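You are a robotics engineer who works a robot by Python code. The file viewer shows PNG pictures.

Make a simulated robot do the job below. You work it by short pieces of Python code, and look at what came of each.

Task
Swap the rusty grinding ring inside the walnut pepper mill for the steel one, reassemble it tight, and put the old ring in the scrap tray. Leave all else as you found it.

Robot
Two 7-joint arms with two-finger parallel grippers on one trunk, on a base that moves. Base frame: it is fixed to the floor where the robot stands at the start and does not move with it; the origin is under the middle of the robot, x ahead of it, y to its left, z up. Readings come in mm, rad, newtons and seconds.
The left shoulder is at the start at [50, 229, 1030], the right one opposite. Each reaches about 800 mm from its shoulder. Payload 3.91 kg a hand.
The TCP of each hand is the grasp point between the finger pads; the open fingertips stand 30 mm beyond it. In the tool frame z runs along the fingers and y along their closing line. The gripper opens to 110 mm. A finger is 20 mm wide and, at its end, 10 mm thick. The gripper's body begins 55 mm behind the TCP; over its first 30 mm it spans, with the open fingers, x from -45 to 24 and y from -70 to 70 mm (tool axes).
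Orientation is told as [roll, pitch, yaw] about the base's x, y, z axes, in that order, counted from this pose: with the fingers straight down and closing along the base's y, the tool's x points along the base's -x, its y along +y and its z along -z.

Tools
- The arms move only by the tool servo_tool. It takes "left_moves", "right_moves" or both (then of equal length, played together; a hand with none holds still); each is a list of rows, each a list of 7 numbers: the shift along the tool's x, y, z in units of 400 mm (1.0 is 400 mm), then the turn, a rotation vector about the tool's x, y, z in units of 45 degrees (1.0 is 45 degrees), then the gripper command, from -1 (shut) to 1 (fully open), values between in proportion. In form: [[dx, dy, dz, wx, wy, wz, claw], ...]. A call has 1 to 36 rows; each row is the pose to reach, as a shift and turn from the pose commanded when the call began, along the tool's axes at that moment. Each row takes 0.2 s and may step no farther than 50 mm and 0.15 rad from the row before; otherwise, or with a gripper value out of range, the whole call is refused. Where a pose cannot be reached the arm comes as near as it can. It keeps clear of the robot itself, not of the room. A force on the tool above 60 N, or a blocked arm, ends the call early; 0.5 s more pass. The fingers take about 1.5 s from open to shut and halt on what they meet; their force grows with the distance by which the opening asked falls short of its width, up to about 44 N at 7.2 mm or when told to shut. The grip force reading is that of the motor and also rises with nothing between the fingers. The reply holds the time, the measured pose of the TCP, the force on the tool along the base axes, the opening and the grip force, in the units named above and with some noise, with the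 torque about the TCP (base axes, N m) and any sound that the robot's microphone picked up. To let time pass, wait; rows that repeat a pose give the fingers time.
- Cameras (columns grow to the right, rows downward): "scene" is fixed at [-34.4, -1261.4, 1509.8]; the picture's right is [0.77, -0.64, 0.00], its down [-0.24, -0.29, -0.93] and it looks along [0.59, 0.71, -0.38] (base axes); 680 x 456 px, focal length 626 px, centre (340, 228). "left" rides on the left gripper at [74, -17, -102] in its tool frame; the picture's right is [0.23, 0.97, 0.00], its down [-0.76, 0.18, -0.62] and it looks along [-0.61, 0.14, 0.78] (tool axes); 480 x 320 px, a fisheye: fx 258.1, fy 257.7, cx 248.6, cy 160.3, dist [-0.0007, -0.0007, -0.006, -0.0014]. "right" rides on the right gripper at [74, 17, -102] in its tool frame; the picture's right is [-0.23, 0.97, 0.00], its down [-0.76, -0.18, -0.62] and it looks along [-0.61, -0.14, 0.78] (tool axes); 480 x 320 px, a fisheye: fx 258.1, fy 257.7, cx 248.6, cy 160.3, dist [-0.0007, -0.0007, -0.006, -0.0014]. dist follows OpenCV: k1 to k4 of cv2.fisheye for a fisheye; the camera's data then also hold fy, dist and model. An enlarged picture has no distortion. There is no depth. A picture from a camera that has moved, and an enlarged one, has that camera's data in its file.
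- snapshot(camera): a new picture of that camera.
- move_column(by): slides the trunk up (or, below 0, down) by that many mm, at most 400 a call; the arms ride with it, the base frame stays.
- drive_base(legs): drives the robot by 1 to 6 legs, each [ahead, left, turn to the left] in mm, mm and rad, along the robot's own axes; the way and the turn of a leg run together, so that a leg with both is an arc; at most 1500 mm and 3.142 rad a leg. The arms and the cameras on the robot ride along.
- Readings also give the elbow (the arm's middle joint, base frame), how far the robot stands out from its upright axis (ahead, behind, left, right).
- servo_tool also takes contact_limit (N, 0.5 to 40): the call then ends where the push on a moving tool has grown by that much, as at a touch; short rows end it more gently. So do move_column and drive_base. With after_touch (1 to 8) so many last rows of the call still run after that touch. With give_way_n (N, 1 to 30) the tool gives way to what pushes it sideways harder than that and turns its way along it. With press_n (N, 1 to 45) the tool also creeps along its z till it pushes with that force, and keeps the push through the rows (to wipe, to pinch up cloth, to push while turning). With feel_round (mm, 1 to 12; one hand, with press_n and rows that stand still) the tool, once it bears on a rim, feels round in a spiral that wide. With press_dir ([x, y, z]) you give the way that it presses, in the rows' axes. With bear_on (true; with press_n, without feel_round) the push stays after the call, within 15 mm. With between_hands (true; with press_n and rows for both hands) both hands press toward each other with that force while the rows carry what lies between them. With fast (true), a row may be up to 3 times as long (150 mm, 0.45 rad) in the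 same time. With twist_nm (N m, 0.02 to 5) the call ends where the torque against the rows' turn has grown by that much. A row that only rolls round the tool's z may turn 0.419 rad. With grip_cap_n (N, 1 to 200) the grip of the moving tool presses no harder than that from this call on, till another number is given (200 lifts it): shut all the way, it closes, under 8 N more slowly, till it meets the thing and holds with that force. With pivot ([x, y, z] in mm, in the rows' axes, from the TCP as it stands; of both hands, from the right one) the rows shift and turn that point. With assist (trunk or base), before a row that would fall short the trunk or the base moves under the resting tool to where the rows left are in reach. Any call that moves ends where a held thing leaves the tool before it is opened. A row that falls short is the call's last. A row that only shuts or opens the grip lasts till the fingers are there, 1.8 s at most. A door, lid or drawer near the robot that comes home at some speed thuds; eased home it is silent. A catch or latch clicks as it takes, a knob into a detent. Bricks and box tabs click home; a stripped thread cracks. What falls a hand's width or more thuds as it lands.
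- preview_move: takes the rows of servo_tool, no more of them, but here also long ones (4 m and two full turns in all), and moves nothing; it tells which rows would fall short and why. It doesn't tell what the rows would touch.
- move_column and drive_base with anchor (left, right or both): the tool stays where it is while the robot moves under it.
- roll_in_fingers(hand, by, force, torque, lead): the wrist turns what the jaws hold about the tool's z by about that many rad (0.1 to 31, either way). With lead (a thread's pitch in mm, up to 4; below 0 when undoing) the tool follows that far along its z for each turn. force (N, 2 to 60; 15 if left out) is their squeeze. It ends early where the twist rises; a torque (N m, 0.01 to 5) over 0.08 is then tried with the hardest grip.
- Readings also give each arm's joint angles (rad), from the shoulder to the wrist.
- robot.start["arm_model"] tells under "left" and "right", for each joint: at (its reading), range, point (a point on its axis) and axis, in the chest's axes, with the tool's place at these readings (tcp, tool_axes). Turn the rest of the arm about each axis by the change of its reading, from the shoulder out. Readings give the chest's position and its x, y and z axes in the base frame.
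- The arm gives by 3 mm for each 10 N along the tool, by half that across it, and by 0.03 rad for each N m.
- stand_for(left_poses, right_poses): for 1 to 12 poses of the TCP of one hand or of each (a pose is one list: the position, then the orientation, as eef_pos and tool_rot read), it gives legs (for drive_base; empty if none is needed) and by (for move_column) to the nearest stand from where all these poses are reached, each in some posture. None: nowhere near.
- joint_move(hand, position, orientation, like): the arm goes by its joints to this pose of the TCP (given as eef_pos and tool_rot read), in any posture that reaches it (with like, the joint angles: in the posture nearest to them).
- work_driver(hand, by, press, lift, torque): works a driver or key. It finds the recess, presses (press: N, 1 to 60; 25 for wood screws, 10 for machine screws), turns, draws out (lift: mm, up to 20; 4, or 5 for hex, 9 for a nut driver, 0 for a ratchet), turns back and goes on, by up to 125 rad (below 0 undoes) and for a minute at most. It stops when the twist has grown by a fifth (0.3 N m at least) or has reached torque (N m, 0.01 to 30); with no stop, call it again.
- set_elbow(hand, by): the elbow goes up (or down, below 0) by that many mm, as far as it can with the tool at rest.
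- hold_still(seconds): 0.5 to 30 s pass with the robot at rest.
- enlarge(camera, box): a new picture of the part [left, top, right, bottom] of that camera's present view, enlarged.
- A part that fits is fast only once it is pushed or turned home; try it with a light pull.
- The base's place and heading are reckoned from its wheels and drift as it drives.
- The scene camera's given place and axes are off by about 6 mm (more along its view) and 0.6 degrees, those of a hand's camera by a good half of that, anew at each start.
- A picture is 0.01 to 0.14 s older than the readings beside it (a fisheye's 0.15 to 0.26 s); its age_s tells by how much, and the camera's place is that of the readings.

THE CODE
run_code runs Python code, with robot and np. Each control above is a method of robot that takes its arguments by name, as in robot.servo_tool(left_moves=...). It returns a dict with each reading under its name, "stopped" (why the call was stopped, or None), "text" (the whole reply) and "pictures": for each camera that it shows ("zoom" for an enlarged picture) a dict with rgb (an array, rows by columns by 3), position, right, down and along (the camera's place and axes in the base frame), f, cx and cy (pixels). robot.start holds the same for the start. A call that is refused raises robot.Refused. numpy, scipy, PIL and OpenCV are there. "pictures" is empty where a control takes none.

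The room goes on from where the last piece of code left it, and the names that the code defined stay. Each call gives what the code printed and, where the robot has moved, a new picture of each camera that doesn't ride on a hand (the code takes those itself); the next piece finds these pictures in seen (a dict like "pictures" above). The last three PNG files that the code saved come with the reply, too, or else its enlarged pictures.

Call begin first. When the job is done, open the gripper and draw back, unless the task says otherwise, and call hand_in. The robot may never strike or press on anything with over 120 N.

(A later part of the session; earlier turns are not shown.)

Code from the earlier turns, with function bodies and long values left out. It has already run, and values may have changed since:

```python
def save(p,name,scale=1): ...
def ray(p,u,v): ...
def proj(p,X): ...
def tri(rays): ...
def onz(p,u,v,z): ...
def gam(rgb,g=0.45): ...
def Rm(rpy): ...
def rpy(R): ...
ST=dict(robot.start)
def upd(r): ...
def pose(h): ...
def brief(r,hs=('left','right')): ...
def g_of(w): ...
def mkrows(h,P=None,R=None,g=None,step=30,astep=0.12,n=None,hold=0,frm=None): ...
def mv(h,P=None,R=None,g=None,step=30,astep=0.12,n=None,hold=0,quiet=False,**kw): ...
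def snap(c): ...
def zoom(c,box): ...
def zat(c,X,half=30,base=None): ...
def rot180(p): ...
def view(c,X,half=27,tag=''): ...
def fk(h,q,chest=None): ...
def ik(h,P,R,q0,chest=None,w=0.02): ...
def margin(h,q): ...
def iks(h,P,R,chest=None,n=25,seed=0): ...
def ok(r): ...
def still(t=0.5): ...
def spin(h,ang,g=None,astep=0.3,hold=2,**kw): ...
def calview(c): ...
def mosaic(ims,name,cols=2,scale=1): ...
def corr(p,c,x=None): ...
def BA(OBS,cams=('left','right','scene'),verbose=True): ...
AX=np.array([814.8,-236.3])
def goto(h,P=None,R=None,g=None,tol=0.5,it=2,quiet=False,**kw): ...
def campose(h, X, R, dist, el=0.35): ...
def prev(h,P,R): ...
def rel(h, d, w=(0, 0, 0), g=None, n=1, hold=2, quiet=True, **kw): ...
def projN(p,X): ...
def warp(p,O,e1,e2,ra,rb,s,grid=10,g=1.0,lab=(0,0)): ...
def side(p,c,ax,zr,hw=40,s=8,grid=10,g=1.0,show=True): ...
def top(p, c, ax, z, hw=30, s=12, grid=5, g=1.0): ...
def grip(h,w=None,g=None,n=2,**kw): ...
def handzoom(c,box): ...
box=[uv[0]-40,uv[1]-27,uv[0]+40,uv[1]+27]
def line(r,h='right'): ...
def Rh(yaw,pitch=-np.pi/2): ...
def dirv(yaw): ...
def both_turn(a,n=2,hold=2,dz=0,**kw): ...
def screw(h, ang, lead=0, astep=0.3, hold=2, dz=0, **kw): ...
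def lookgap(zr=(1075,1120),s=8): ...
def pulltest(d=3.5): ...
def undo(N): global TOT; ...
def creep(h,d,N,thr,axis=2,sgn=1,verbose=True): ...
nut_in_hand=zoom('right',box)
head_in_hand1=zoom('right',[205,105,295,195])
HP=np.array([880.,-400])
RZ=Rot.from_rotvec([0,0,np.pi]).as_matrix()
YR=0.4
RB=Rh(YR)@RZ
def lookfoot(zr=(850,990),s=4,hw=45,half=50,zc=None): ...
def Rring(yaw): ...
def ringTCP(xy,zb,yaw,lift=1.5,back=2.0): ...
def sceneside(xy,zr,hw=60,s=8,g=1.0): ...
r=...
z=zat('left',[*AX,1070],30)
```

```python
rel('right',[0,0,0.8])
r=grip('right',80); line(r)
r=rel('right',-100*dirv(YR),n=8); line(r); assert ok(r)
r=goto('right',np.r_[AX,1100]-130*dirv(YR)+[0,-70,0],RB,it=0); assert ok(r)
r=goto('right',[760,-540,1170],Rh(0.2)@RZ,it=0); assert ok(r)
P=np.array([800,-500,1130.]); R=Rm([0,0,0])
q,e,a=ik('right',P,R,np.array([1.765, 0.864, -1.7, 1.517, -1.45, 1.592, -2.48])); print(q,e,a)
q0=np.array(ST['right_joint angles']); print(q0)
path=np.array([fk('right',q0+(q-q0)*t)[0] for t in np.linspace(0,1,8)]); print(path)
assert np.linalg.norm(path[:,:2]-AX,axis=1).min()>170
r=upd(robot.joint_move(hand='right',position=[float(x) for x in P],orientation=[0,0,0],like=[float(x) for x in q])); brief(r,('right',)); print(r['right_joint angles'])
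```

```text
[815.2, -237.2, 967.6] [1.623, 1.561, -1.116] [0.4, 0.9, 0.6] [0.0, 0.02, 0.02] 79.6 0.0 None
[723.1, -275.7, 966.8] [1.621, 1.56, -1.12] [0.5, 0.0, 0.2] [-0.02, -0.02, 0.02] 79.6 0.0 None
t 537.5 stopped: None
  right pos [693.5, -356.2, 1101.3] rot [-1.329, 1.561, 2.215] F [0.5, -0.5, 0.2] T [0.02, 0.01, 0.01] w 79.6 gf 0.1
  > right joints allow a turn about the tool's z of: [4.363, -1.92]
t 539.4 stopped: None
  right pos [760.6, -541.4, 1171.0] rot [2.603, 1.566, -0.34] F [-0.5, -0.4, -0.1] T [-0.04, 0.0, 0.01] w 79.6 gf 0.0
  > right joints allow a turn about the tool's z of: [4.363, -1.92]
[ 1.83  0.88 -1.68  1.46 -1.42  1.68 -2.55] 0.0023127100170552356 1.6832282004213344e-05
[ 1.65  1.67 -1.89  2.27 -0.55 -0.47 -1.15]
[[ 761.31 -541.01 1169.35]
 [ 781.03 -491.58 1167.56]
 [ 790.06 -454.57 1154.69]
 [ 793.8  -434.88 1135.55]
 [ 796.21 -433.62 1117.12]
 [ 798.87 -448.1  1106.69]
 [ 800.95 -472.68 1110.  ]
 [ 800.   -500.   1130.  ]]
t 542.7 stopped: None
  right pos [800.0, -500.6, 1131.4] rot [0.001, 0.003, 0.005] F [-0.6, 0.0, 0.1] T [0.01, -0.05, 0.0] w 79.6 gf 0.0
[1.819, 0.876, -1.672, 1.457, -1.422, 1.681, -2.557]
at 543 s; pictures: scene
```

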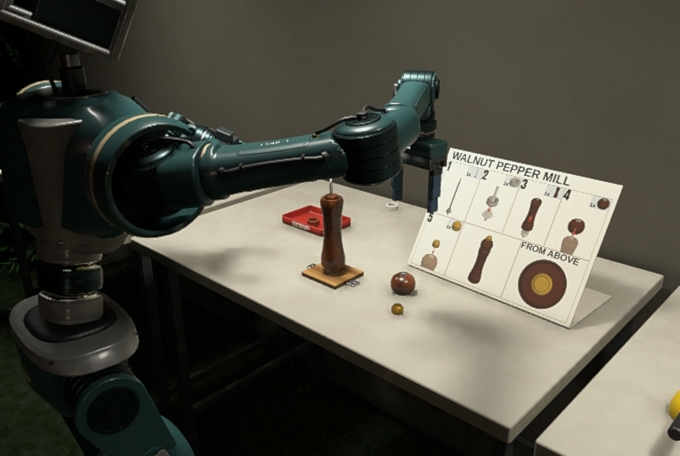

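```python
r=goto('right',[800,-400,1180],Rm([0,0,0]),it=0); assert ok(r)
r=goto('right',[*AX,1150],Rm([0,0,0]),it=0); assert ok(r); still()
z=zat('right',[*AX,1075],27); save(top(z,'right',AX,1077,16,26,5,0.7),'a.png')
r=goto('right',[*HP,1150],Rm([0,0,0]),it=0); assert ok(r)
r=goto('right',[881.8,-400,950],Rm([0,0,0]),it=1); assert ok(r); still()
z=zat('right',[881,-401,892],27); save(top(z,'right',[881,-401],893,30,12,5,0.8),'b.png')
```

```text
t 544.1 stopped: None
  right pos [799.7, -399.6, 1177.5] rot [-0.007, -0.002, -0.005] F [-0.7, 0.3, 0.2] T [0.0, 0.0, 0.0] w 79.6 gf 0.0
  > right joints allow a turn about the tool's z of: [5.411, -0.698]
t 546.0 stopped: None
  right pos [815.7, -235.0, 1150.6] rot [0.005, -0.001, -0.001] F [-0.5, 0.8, -0.3] T [0.0, -0.01, -0.02] w 79.6 gf 0.1
  > right joints allow a turn about the tool's z of: [5.411, -0.698]
t 548.3 stopped: None
  right pos [882.4, -401.7, 1151.2] rot [0.006, 0.001, -0.001] F [-0.5, -0.2, 0.1] T [0.01, -0.02, 0.0] w 79.6 gf 0.0
  > right joints allow a turn about the tool's z of: [5.585, -0.349]
t 551.0 stopped: None
  right pos [880.8, -401.9, 949.1] rot [-0.001, 0.0, 0.002] F [0.1, 1.4, 0.2] T [-0.02, 0.0, 0.02] w 79.6 gf 0.1
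  > right joints allow a turn about the tool's z of: [5.585, -0.349]
at 551 s; pictures: scene, a.png, b.png
```

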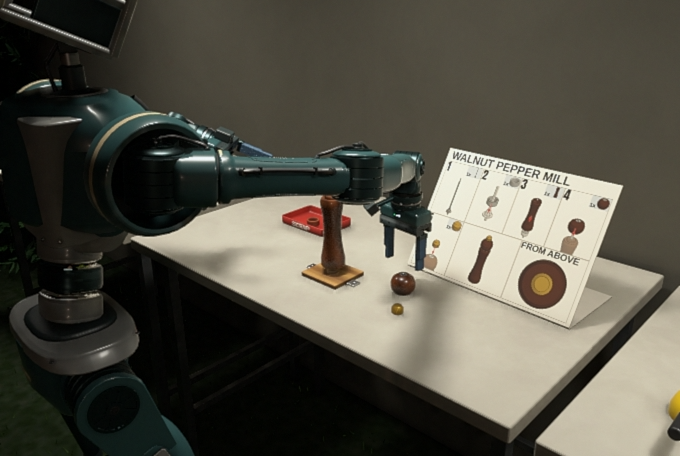

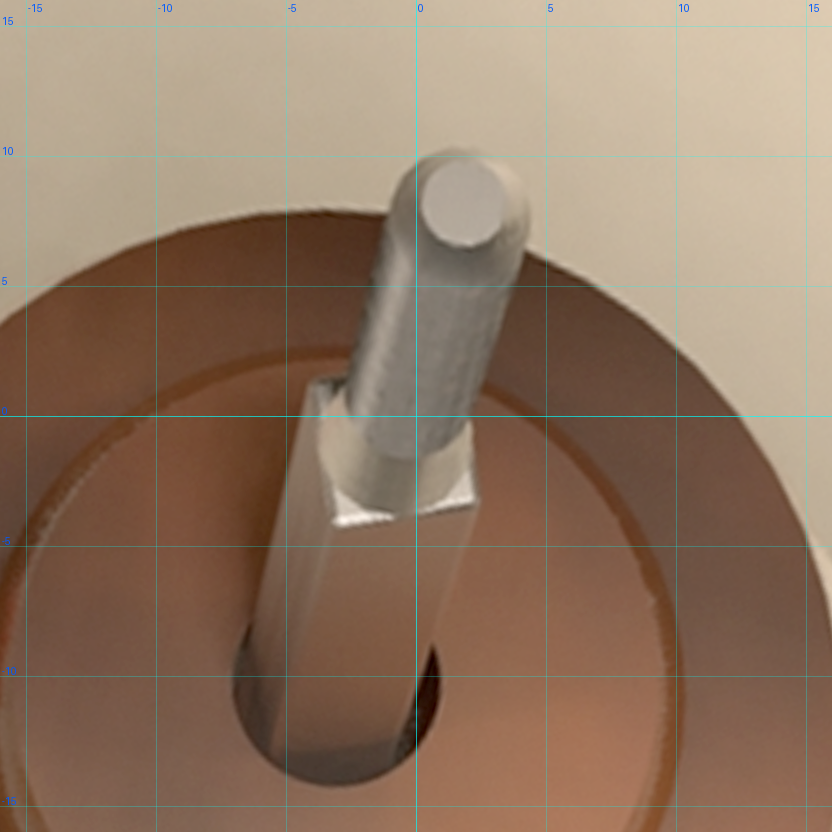

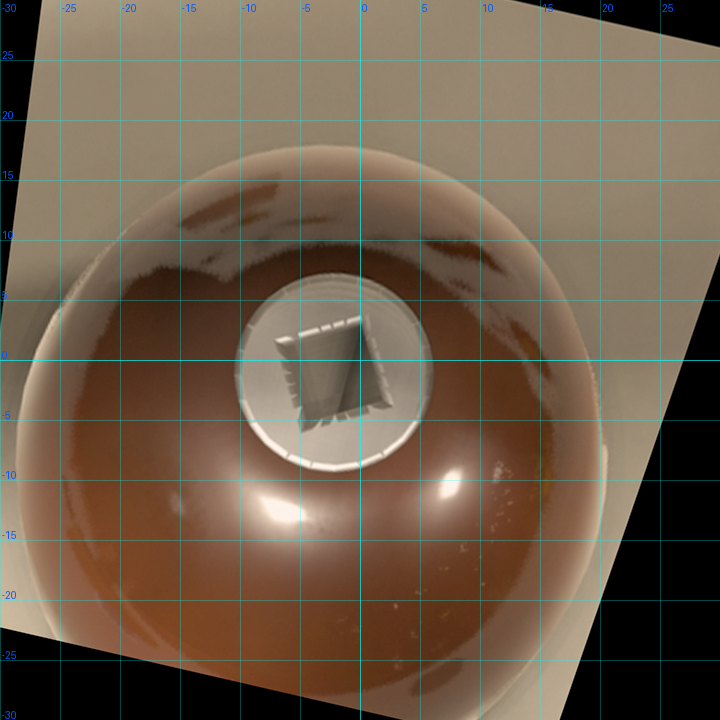

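```python
r=goto('right',[881,-399.8,900],Rm([0,0,0]),it=0,step=12); assert ok(r)
r=mv('right',[881,-399.8,887],Rm([0,0,0]),step=4,hold=3,contact_limit=3); still()
a=zoom('right',[205,105,295,195])
grip('right',62)
r=grip('right',g=-1,n=4); line(r); print(r['right_mean force'])
b=zoom('right',[205,105,295,195])
r=rel('right',[0,0,30],n=6,hold=4); line(r); print(r['right_mean force'])
c=zoom('right',[205,105,295,195])
mosaic([gam(i['rgb'],0.6) for i in (head_in_hand1,a,b,c)],'a.png')
```

```text
t 552.9 stopped: None
  right pos [881.4, -401.4, 901.7] rot [-0.001, 0.0, 0.002] F [0.4, -0.3, -0.7] T [-0.01, 0.03, 0.03] w 79.6 gf 0.0
  > right joints allow a turn about the tool's z of: [5.585, -0.349]
t 554.5 stopped: None
  right pos [880.6, -401.2, 887.7] rot [-0.001, 0.0, 0.002] F [0.9, 0.4, 0.0] T [0.02, 0.03, 0.01] w 79.6 gf 0.0
  > right joints allow a turn about the tool's z of: [5.585, -0.349]
[880.6, -401.3, 887.9] [-0.004, -0.001, -0.003] [0.2, -0.8, 0.3] [0.02, 0.02, 0.02] 54.6 43.4 None
[-0.2, 0.24, -0.17]
[880.8, -401.3, 917.6] [-0.004, -0.001, -0.003] [-0.2, 0.3, -0.7] [0.0, 0.03, -0.02] 54.6 43.6 None
[-0.12, 0.01, -0.48]
at 559 s; pictures: scene, a.png
```

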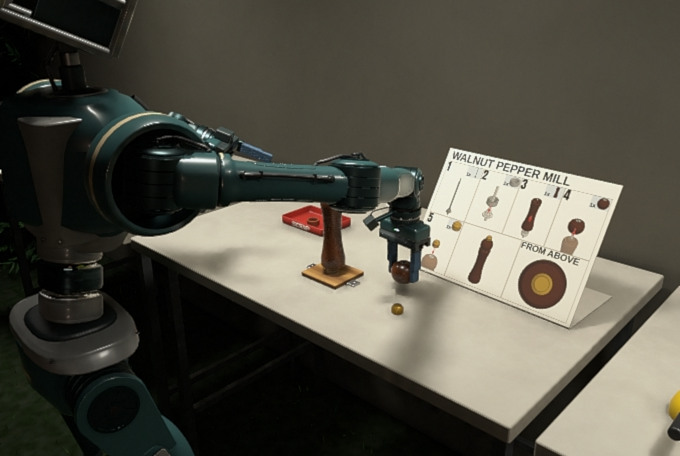

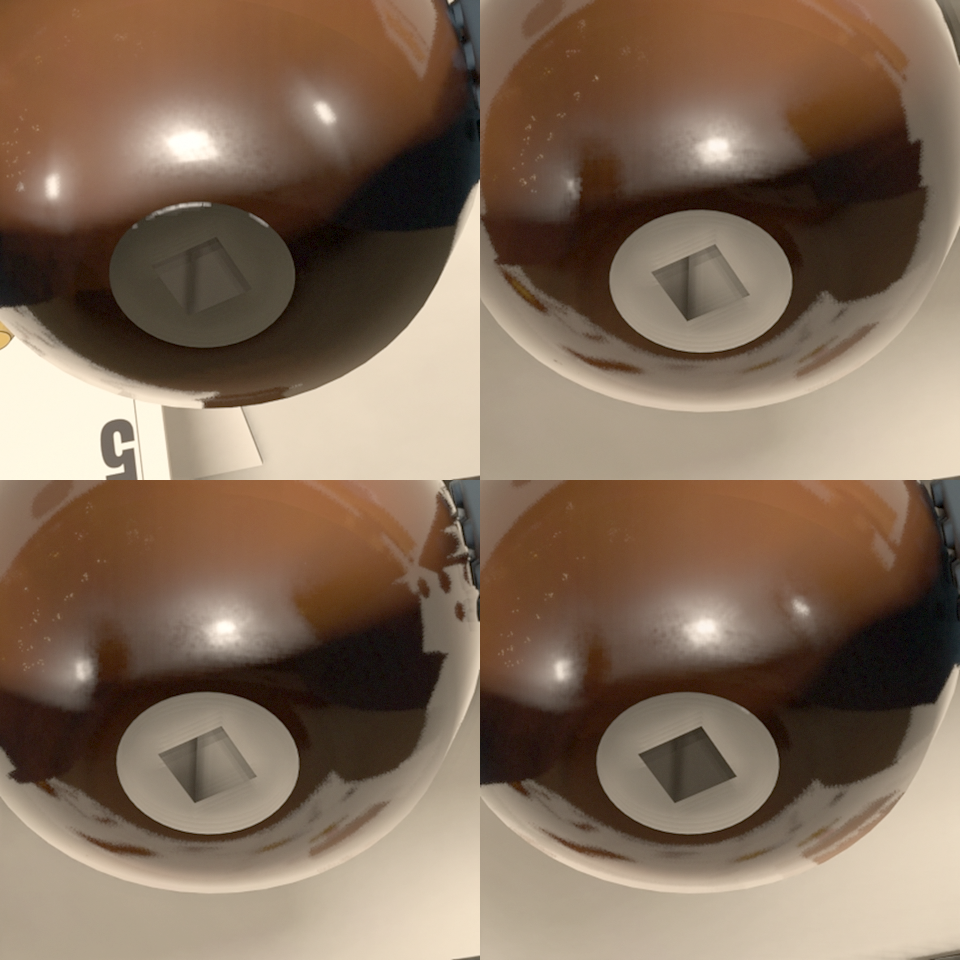

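```python
RHD=Rm([0,0,-0.13])
r=goto('right',[881,-400,1165],Rm([0,0,0]),it=0); assert ok(r)
r=goto('right',[814.3,-236.3,1165],RHD,it=0,step=20); assert ok(r)
r=goto('right',[814.3,-236.3,1146],RHD,it=1,step=8); assert ok(r); still()
def two(zr,hw=35,s=7,g=0.8):
    z=zat('left',[*AX,(zr[0]+zr[1])/2],max(27,(zr[1]-zr[0])*0.36)); a=side(z,'left',AX,zr,hw,s,5,g,show=False)
    b=sceneside(AX,zr,hw,s,g); return [a,b]
mosaic(two((1040,1160)),'a.png')
```

```text
t 561.9 stopped: None
  right pos [880.1, -400.4, 1164.1] rot [0.002, 0.001, 0.0] F [-0.6, -0.1, -0.9] T [-0.01, -0.02, -0.02] w 54.6 gf 44.1
  > right joints allow a turn about the tool's z of: [5.585, -0.349]
t 564.3 stopped: None
  right pos [812.6, -238.9, 1164.3] rot [0.004, 0.001, -0.131] F [-0.5, 0.1, -1.7] T [0.02, -0.02, 0.02] w 54.6 gf 43.6
  > right joints allow a turn about the tool's z of: [5.411, -0.873]
t 566.1 stopped: None
  right pos [814.6, -236.1, 1146.5] rot [-0.009, -0.004, -0.128] F [0.2, -0.3, -0.1] T [0.06, 0.03, 0.02] w 54.6 gf 43.5
  > right joints allow a turn about the tool's z of: [5.411, -0.873]
at 567 s; pictures: scene, a.png
```

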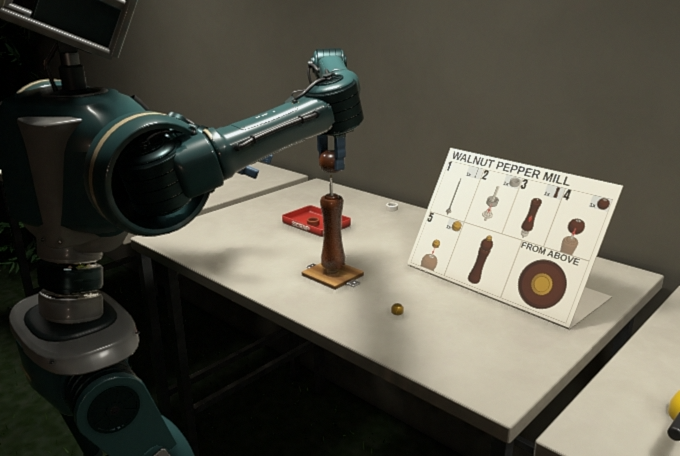

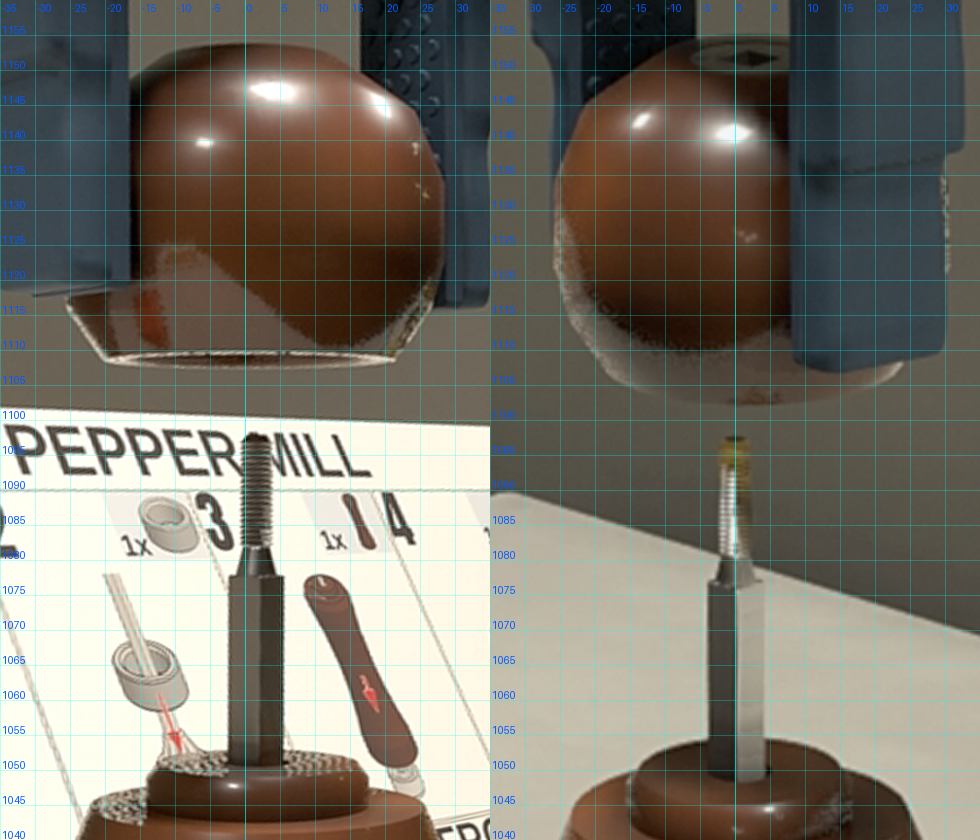

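```python
r=rel('right',[-2.3,0.7,-12],n=6,hold=3,contact_limit=3); line(r)
ims=two((1050,1150),35,5)
r=rel('right',[0,0,-16],n=10,hold=3,contact_limit=3); line(r)
ims+=two((1050,1150),35,5)
mosaic(ims,'a.png')
```

```text
[814.5, -235.2, 1135.6] [-0.01, -0.003, -0.128] [0.2, -0.4, 0.2] [-0.02, 0.02, -0.01] 54.6 43.5 None
[812.6, -234.4, 1119.7] [-0.01, -0.003, -0.128] [-0.1, 0.1, -0.7] [-0.05, 0.0, -0.04] 54.6 44.1 None
at 571 s; pictures: scene, a.png
```

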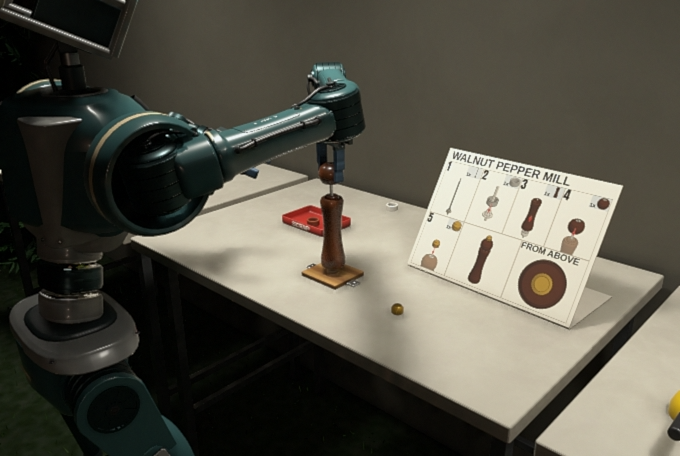

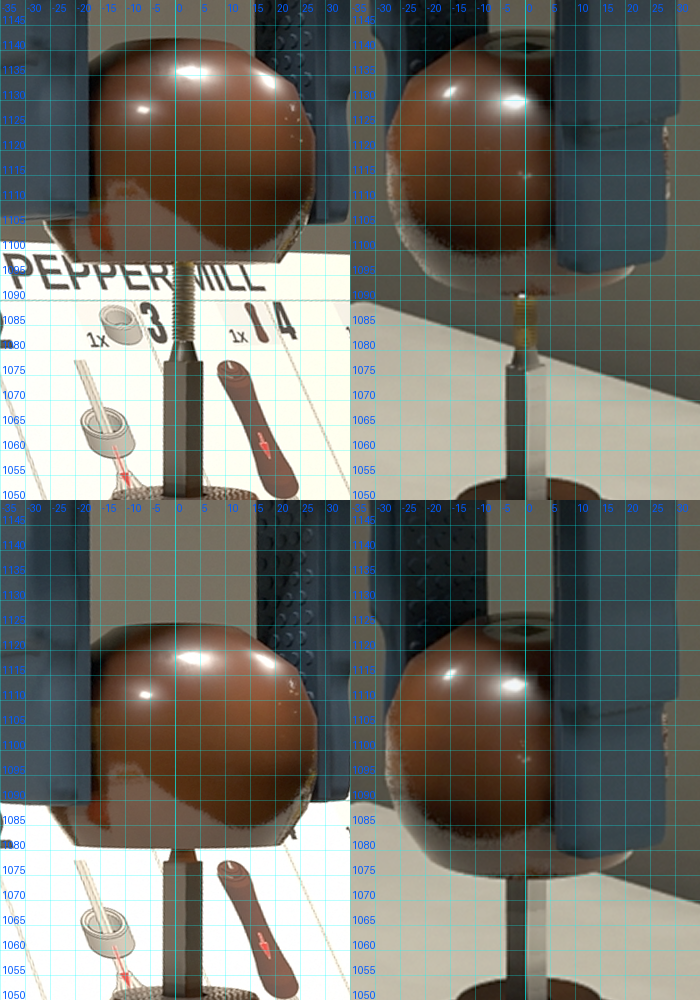

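```python
r=rel('right',[-0.6,-0.7,0])
for k in range(3):
    r=rel('right',[0,0,-10.5],n=7,hold=3,contact_limit=3); line(r)
    if not ok(r): break
if ok(r): print(creep('right',[0,0,-1.2],10,1.0))
mosaic(two((1025,1115),35,7),'a.png')
```

```text
[814.1, -235.9, 1110.6] [-0.01, -0.004, -0.129] [-0.2, -0.2, -0.7] [0.01, -0.02, -0.04] 54.6 43.7 None
[813.7, -236.1, 1099.6] [-0.012, -0.004, -0.129] [-0.4, -1.2, -0.9] [0.01, 0.01, -0.02] 54.6 43.5 None
[813.0, -234.9, 1087.1] [-0.011, -0.004, -0.132] [-0.1, -0.4, 1.0] [0.01, -0.02, 0.01] 54.6 44.1 None
[812.9, -234.9, 1086.8] [-0.24  0.17 -0.76] [0.01, -0.02, 0.02] 54.6
[812.4, -235.8, 1085.3] [-0.05 -0.04 -0.11] [0.0, -0.03, 0.0] 54.6
[813.3, -234.9, 1085.0] [-0.23  0.06 -0.7 ] [0.0, 0.05, -0.02] 54.6
[813.6, -235.5, 1083.0] [ 0.1  -0.19 -0.74] [-0.02, 0.01, 0.01] 54.6
[813.6, -235.5, 1083.0] [ 0.21 -0.31 -0.76] [-0.01, -0.03, 0.02] 54.6
[813.6, -235.4, 1082.8] [ 0.17 -0.04  3.14] [-0.01, 0.01, 0.01] 54.6
True
at 584 s; pictures: scene, a.png
```

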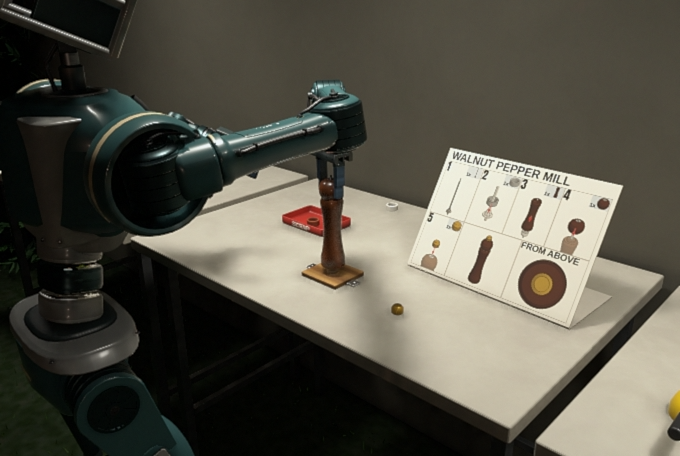

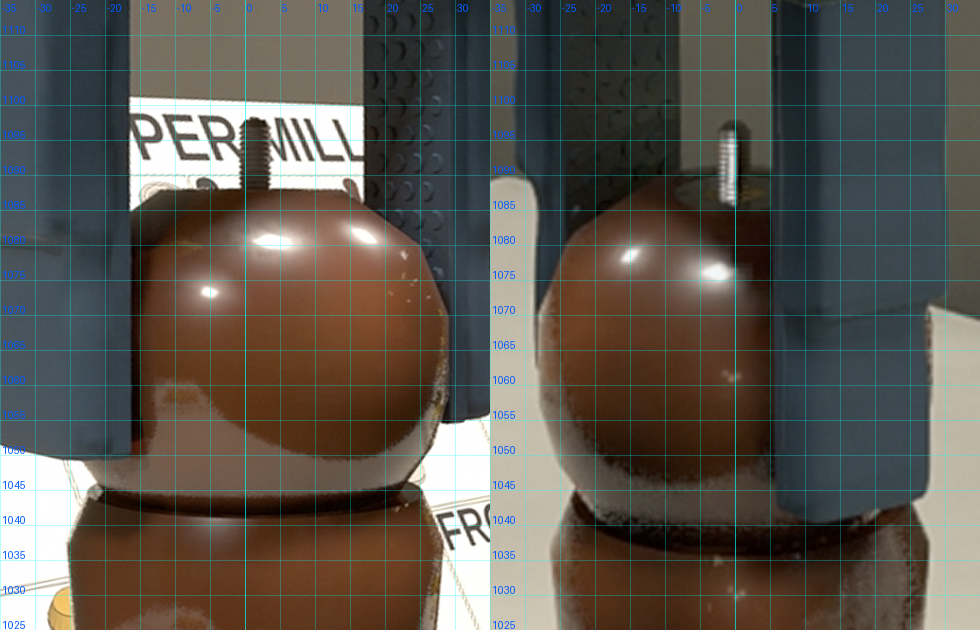

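```python
rel('right',[0,0,0.8])
r=grip('right',76); line(r)
r=rel('right',[0,0,80],n=8); line(r)
r=goto('right',[803,-459.5,1165],Rm([0,0,0]),g=g_of(44),it=0); assert ok(r)
r=goto('right',[803,-459.5,912],Rm([0,0,0]),it=1); assert ok(r); still()
z=zat('right',[803.6,-459.4,868],27); save(top(z,'right',[803,-459.5],868,20,16,5,0.8),'a.png')
r=mv('right',[803,-459.5,882],Rm([0,0,0]),step=4,hold=3,contact_limit=3); still()
a=zoom('right',box); mosaic([nut_in_hand,a],'b.png'); save(sceneside([803,-459.5],(830,900),40,9),'c.png')
```

```text
[813.2, -235.7, 1082.1] [-0.01, -0.006, -0.129] [-0.2, 0.5, -0.4] [0.01, 0.0, -0.02] 75.6 0.1 None
[814.0, -234.9, 1161.6] [-0.01, -0.006, -0.129] [0.2, 0.4, -0.3] [-0.02, -0.03, 0.01] 75.6 0.0 None
t 590.2 stopped: None
  right pos [802.3, -459.7, 1163.2] rot [0.003, 0.0, 0.0] F [-1.0, -0.5, -0.2] T [-0.04, 0.0, 0.01] w 43.5 gf 0.1
  > right joints allow a turn about the tool's z of: [5.585, -0.524]
t 593.3 stopped: None
  right pos [804.8, -459.2, 912.2] rot [0.003, 0.0, -0.002] F [-0.8, -0.6, 0.0] T [0.0, 0.01, 0.0] w 43.5 gf 0.1
  > right joints allow a turn about the tool's z of: [5.411, -0.524]
t 596.2 stopped: None
  right pos [803.2, -460.9, 881.7] rot [-0.002, 0.001, 0.002] F [-0.1, 0.3, -0.2] T [0.01, 0.0, 0.0] w 43.5 gf 0.0
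  > right joints allow a turn about the tool's z of: [5.411, -0.524]
at 597 s; pictures: scene, a.png, b.png, c.png
```

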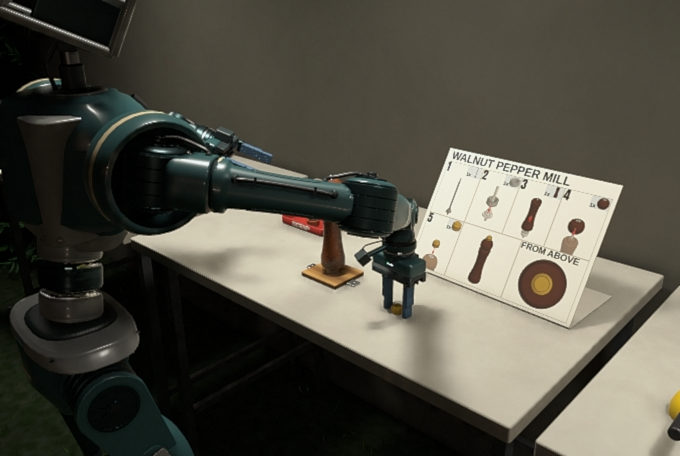

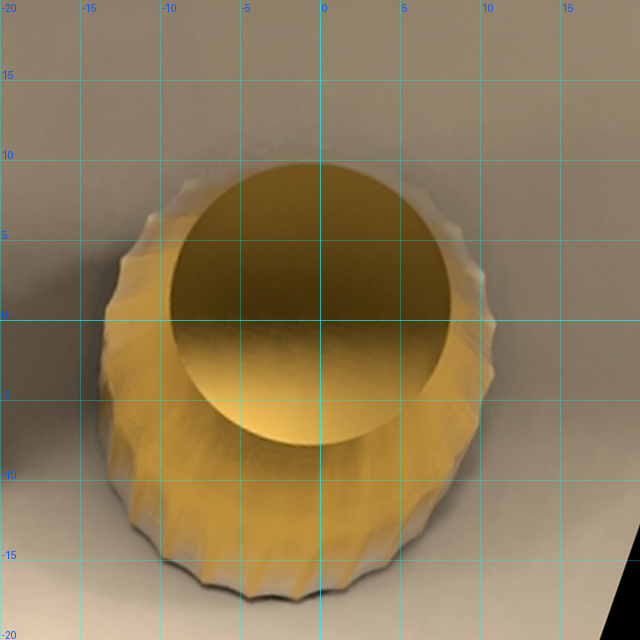

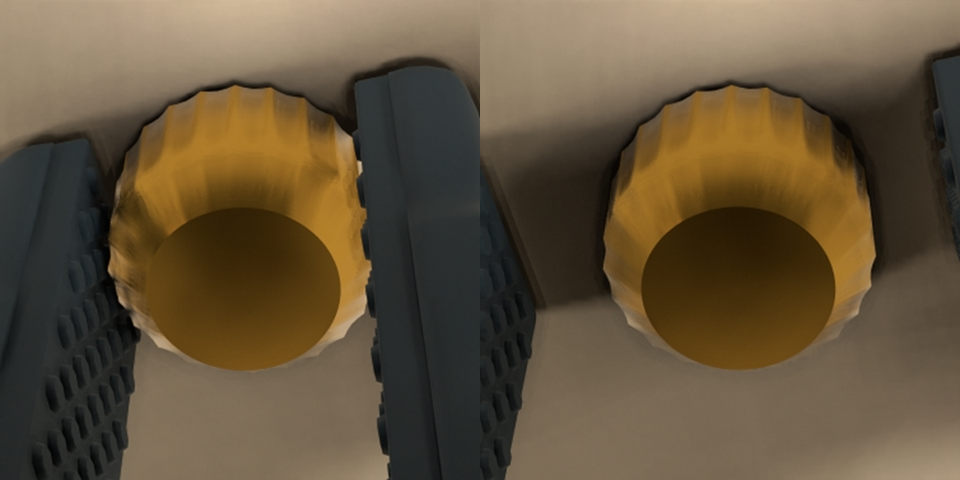

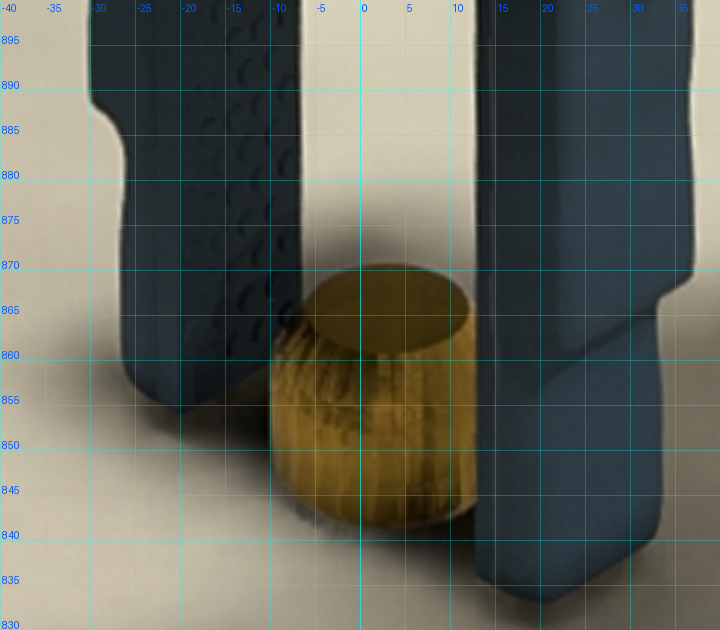

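```python
r=rel('right',[0.4,1.0,0]); line(r)
grip('right',32)
r=grip('right',g=-1,n=4); line(r)
a=zoom('right',box)
r=rel('right',[0,0,30],n=6,hold=4); line(r); print(r['right_mean force'])
b=zoom('right',box); mosaic([a,b],'b.png')
assert 24<r['right_gripper_width']<26.5
r=goto('right',[803,-459.5,1160],Rm([0,0,0]),it=0); assert ok(r)
r=goto('right',[*AX,1160],Rm([0,0,0]),it=0,step=20); assert ok(r)
r=goto('right',[*AX,1138],Rm([0,0,0]),it=1,step=8); assert ok(r); still()
mosaic(two((1075,1135),25,10),'a.png')
```

```text
[803.8, -459.3, 881.6] [-0.002, 0.001, 0.002] [-0.5, -0.5, 0.4] [-0.01, -0.01, 0.01] 43.5 0.0 None
[803.8, -459.3, 881.7] [-0.002, 0.001, 0.002] [0.3, -0.2, 0.4] [0.02, 0.04, -0.02] 24.9 43.8 None
[802.1, -461.0, 911.3] [-0.002, 0.001, 0.002] [-0.2, -0.3, -1.0] [0.0, 0.01, 0.03] 24.9 44.0 None
[-0.06, 0.1, -0.11]
t 603.9 stopped: None
  right pos [806.4, -456.9, 1161.4] rot [-0.002, 0.001, 0.002] F [0.7, 1.1, -0.9] T [0.0, -0.01, -0.02] w 24.9 gf 44.1
  > right joints allow a turn about the tool's z of: [5.585, -0.524]
t 607.1 stopped: None
  right pos [812.4, -237.8, 1161.3] rot [-0.002, 0.001, 0.002] F [0.6, -0.1, -0.9] T [-0.04, 0.03, -0.01] w 24.9 gf 43.8
  > right joints allow a turn about the tool's z of: [5.411, -0.698]
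t 609.0 stopped: None
  right pos [813.8, -236.7, 1136.5] rot [0.0, -0.001, -0.004] F [0.3, -0.5, 0.0] T [0.0, 0.0, 0.01] w 24.9 gf 43.5
  > right joints allow a turn about the tool's z of: [5.411, -0.698]
at 610 s; pictures: scene, b.png, a.png
```

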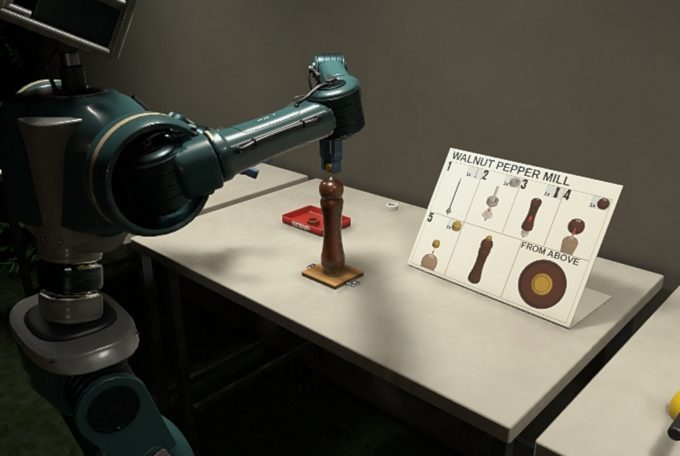

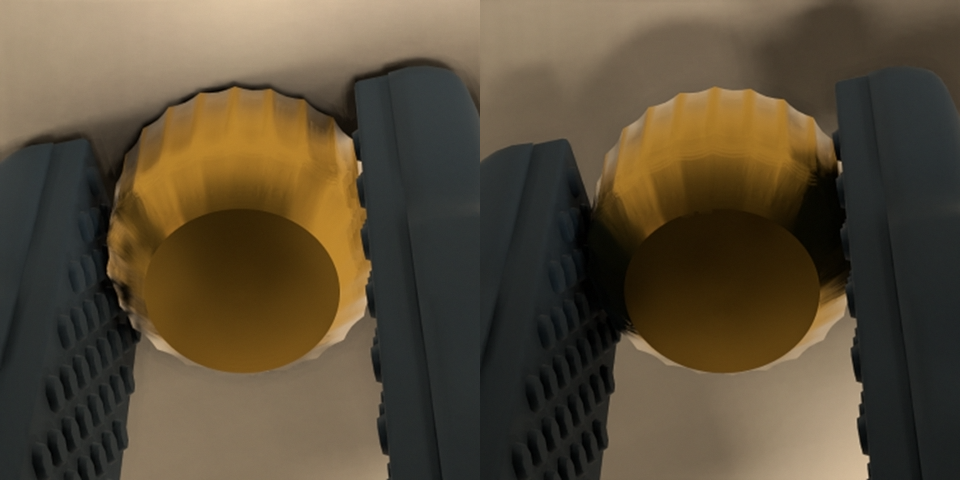

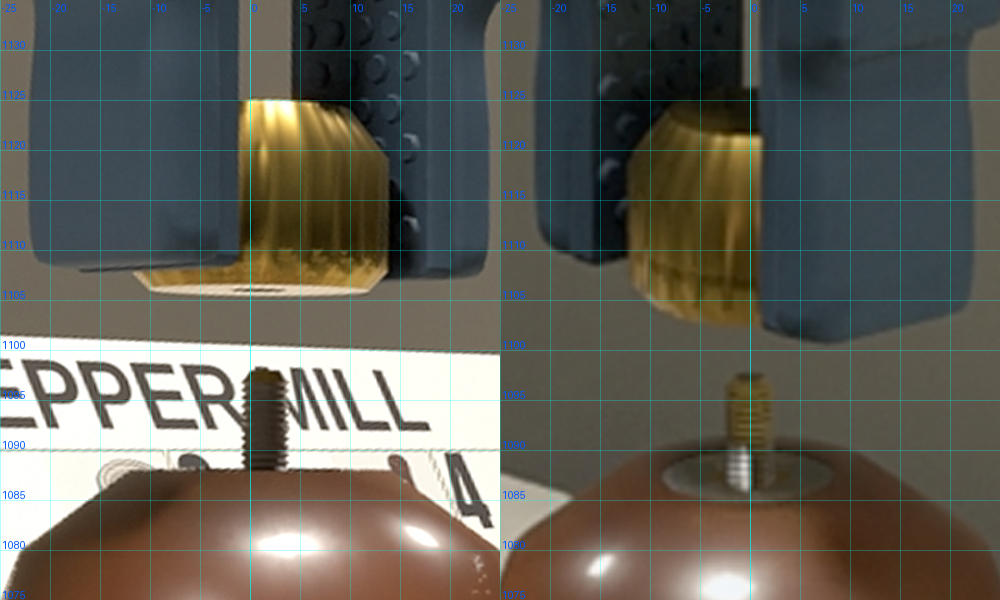

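```python
r=rel('right',[-0.9,0,-5.5],n=5,hold=3); line(r)
mosaic(two((1080,1125),20,13),'a.png')
```

```text
[813.3, -235.8, 1132.6] [0.0, -0.001, -0.004] [0.0, 0.8, -0.5] [0.03, -0.01, -0.01] 24.9 44.0 None
at 611 s; pictures: scene, a.png
```

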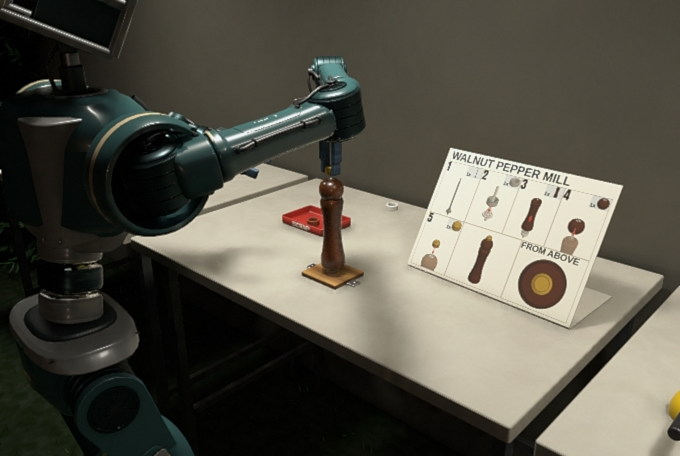

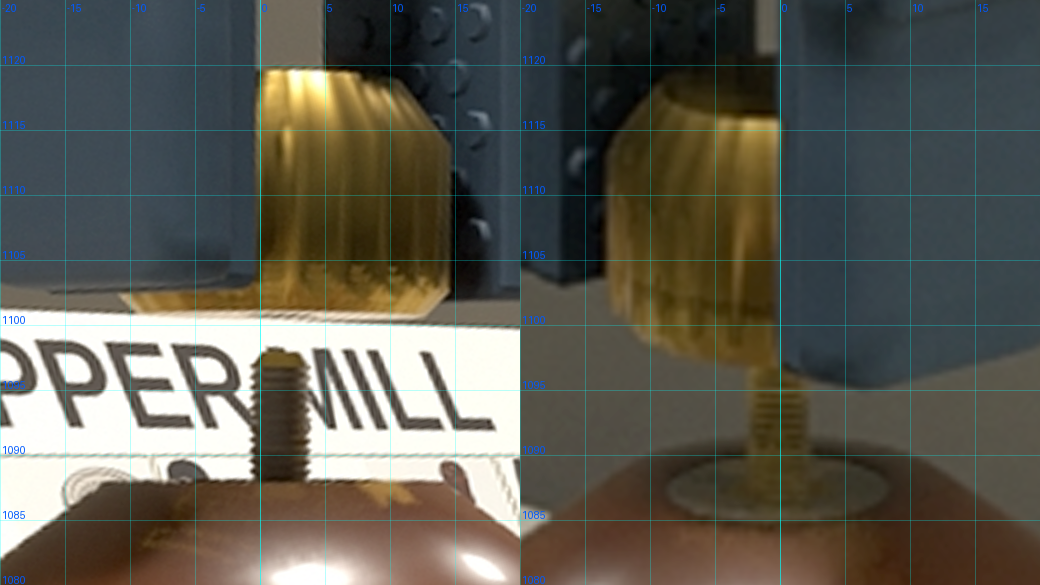

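```python
print(creep('right',[0,0,-1.2],11,1.2))
mosaic(two((1080,1125),20,13),'a.png')
```

```text
[812.2, -237.0, 1130.8] [-0.29  0.16 -0.52] [0.0, 0.0, 0.03] 24.9
[813.2, -236.9, 1130.7] [-0.24 -0.01 -0.61] [0.0, -0.02, 0.02] 24.9
[811.7, -237.6, 1127.5] [-0.2   0.08 -0.86] [0.02, -0.02, 0.0] 24.9
[812.8, -237.4, 1127.3] [ 0.29  0.35 -0.96] [0.04, 0.0, 0.03] 24.9
[813.4, -237.5, 1125.4] [-0.07  0.09 -0.72] [0.03, -0.01, -0.01] 24.9
[812.7, -235.7, 1124.6] [ 0.21  0.05 -0.33] [-0.02, -0.02, 0.0] 24.9
[812.2, -235.5, 1123.7] [ 0.04 -0.19 -0.34] [-0.04, 0.02, -0.01] 24.9
[813.3, -236.9, 1122.6] [0.54 0.09 0.38] [0.05, 0.02, -0.03] 24.9
[813.1, -236.7, 1122.6] [0.3  0.22 2.32] [-0.01, 0.01, 0.0] 24.9
True
at 619 s; pictures: scene, a.png
```

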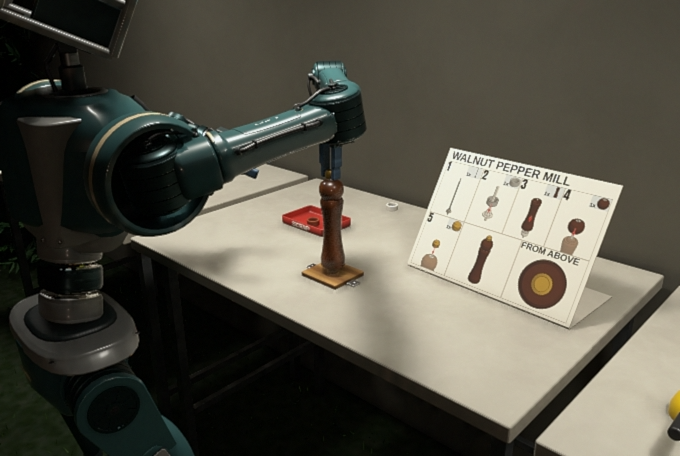

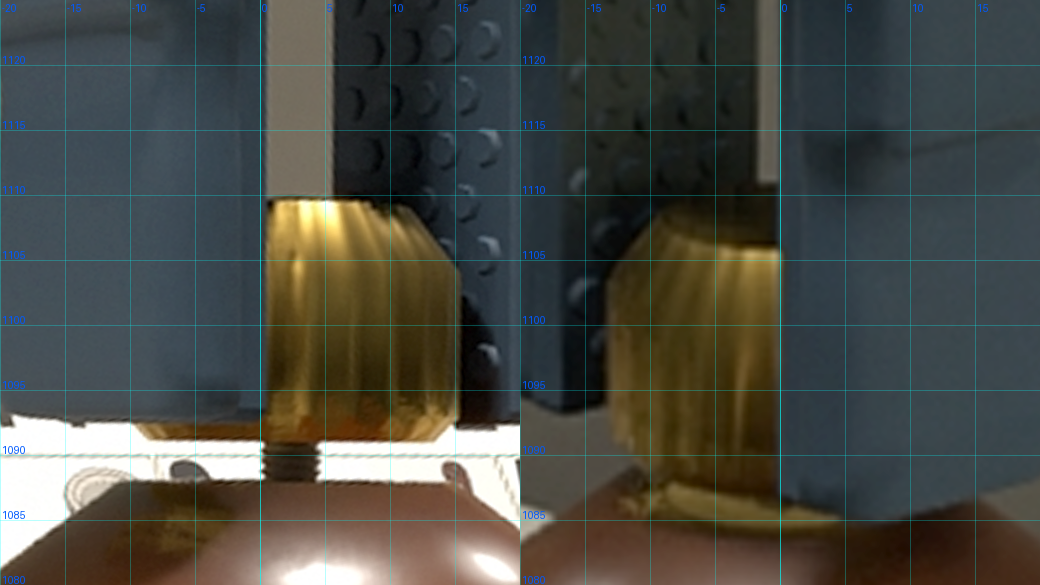

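```python
rel('right',[0.7,0.5,0])
def gapview():
    z=zat('left',[*AX,1095],27); return side(z,'left',AX,(1082,1114),18,10,5,0.8,show=False)
ims=[gapview()]
TIGHT=0
r=screw('right',np.pi,0.8,astep=0.25,hold=3,twist_nm=0.15); line(r); print(r['text'].split('\n')[-3:]); TIGHT+=np.pi; ims.append(gapview())
r=screw('right',0,dz=-3,hold=5); print('pull',r['right_mean force']); ims.append(gapview())
r=screw('right',0,dz=3,hold=4); line(r); ims.append(gapview())
mosaic(ims,'a.png',2)
```

```text
[812.0, -235.1, 1121.8] [0.0, 0.002, -3.14] [-0.1, -0.1, 2.3] [0.02, 0.02, 0.01] 24.9 44.1 None
['stands out: [633.0, 295.0, 557.0, 346.0]', 'chest position: [280.7, -197.6, 1236.0]', 'chest axes: [[1.0, 0.0085, 0.0002], [-0.0085, 1.0, 0.0001], [-0.0002, -0.0001, 1.0]]']
pull [0.3, 0.03, -2.22]
[814.4, -235.8, 1122.7] [0.0, 0.0, -3.135] [0.6, 0.3, 1.7] [-0.01, 0.0, 0.02] 24.9 44.0 None
at 626 s; pictures: scene, a.png
```

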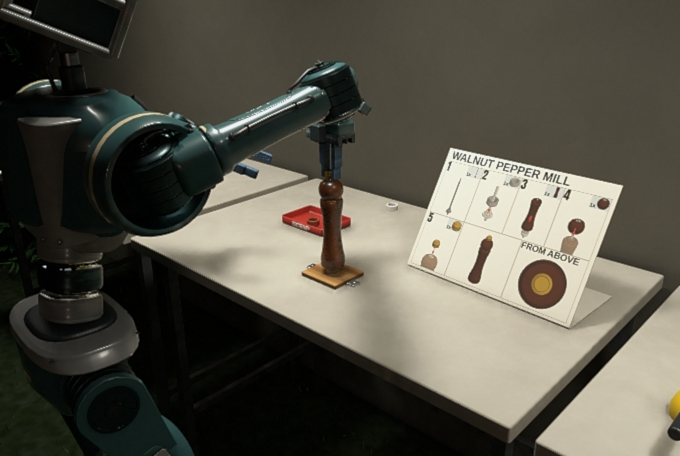

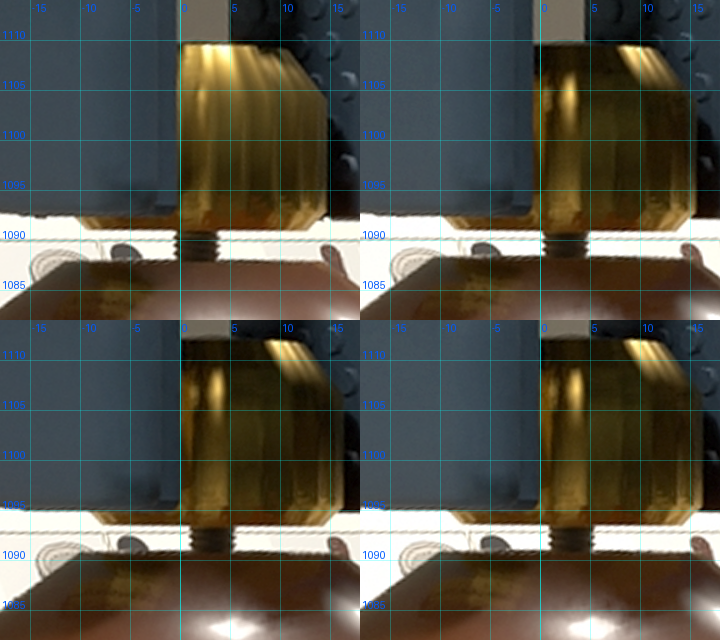

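```python
ims=[]
for k in range(9):
    grip('right',33)
    r=screw('right',-np.pi,0,dz=(-1.6 if k==0 else 0))
    r=grip('right',g=-1)
    r=screw('right',np.pi,0.8,astep=0.2,hold=3,twist_nm=0.15); line(r); ims.append(gapview())
    if not ok(r): print(r['text']); break
    TIGHT+=np.pi
print(TIGHT)
mosaic(ims,'a.png',3)
```

```text
[814.4, -236.7, 1121.8] [0.003, 0.0, 3.14] [1.1, -0.5, 0.2] [-0.11, -0.13, 0.03] 25.1 43.8 None
[813.1, -235.5, 1122.5] [-0.004, -0.003, -3.14] [0.5, -0.7, -0.1] [-0.02, 0.03, -0.03] 24.8 43.2 None
[814.2, -236.9, 1120.9] [-0.003, -0.001, -3.14] [-0.4, 0.3, 0.1] [-0.01, 0.0, 0.0] 24.8 44.1 None
[813.6, -235.8, 1120.9] [-0.006, -0.002, -3.137] [0.9, 0.7, -0.2] [0.11, -0.03, 0.02] 24.9 44.0 None
[812.8, -235.1, 1121.0] [0.003, 0.002, 3.138] [0.1, -0.5, 3.0] [0.01, -0.05, 0.03] 25.0 44.2 None
[814.5, -236.1, 1119.6] [-0.005, -0.004, 3.14] [-0.3, 1.4, 0.4] [0.12, -0.01, 0.0] 24.9 44.0 None
[813.9, -235.4, 1118.5] [0.001, -0.002, -3.14] [0.9, -1.2, -0.4] [-0.03, -0.11, 0.01] 24.9 44.0 None
[813.2, -236.5, 1117.4] [0.006, 0.001, -0.497] [-0.2, 0.3, -0.1] [0.0, 0.02, 0.02] 24.7 43.4 stopped in row 4 (right hand): the torque grew by the amount asked; the commanded pose is now the measured one
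time: 690.7
left_eef_pos: [695.2, -105.8, 1123.1]
left_tool_rot: [-0.001, -1.204, -0.848]
left_ft_force: [0.3, -0.4, 0.5]
left_torque: [0.02, -0.03, 0.0]
left_gripper_width: 109.8
left_grasp_force: 0.1
left_joint angles: [0.808, 1.054, -0.918, 2.421, 0.77, -0.695, 0.562]
left_elbow: [454.4, 292.8, 1123.4]
right_eef_pos: [813.2, -236.5, 1117.4]
right_tool_rot: [0.006, 0.001, -0.497]
right_ft_force: [-0.2, 0.3, -0.1]
right_torque: [0.0, 0.02, 0.02]
right_gripper_width: 24.7
right_grasp_force: 43.4
right_joint angles: [1.775, 0.241, -1.651, 1.229, -1.372, 1.604, -1.651]
right_elbow: [633.0, -473.5, 1294.6]
right joints allow a turn about the tool's z of: [4.712, -1.222]
trunk travel left (down, up): [-454.0, 49.0]
robot x, y, heading: [280.6, -195.9, 0.007]
stands out: [580.0, 295.0, 557.0, 348.0]
chest position: [280.1, -198.5, 1234.8]
chest axes: [[1.0, 0.0085, 0.0], [-0.0085, 1.0, 0.0], [0.0, 0.0, 1.0]]
stopped in row 4 (right hand): the torque grew by the amount asked; the commanded pose is now the measured one
25.132741228718345
at 691 s; pictures: scene, a.png
```

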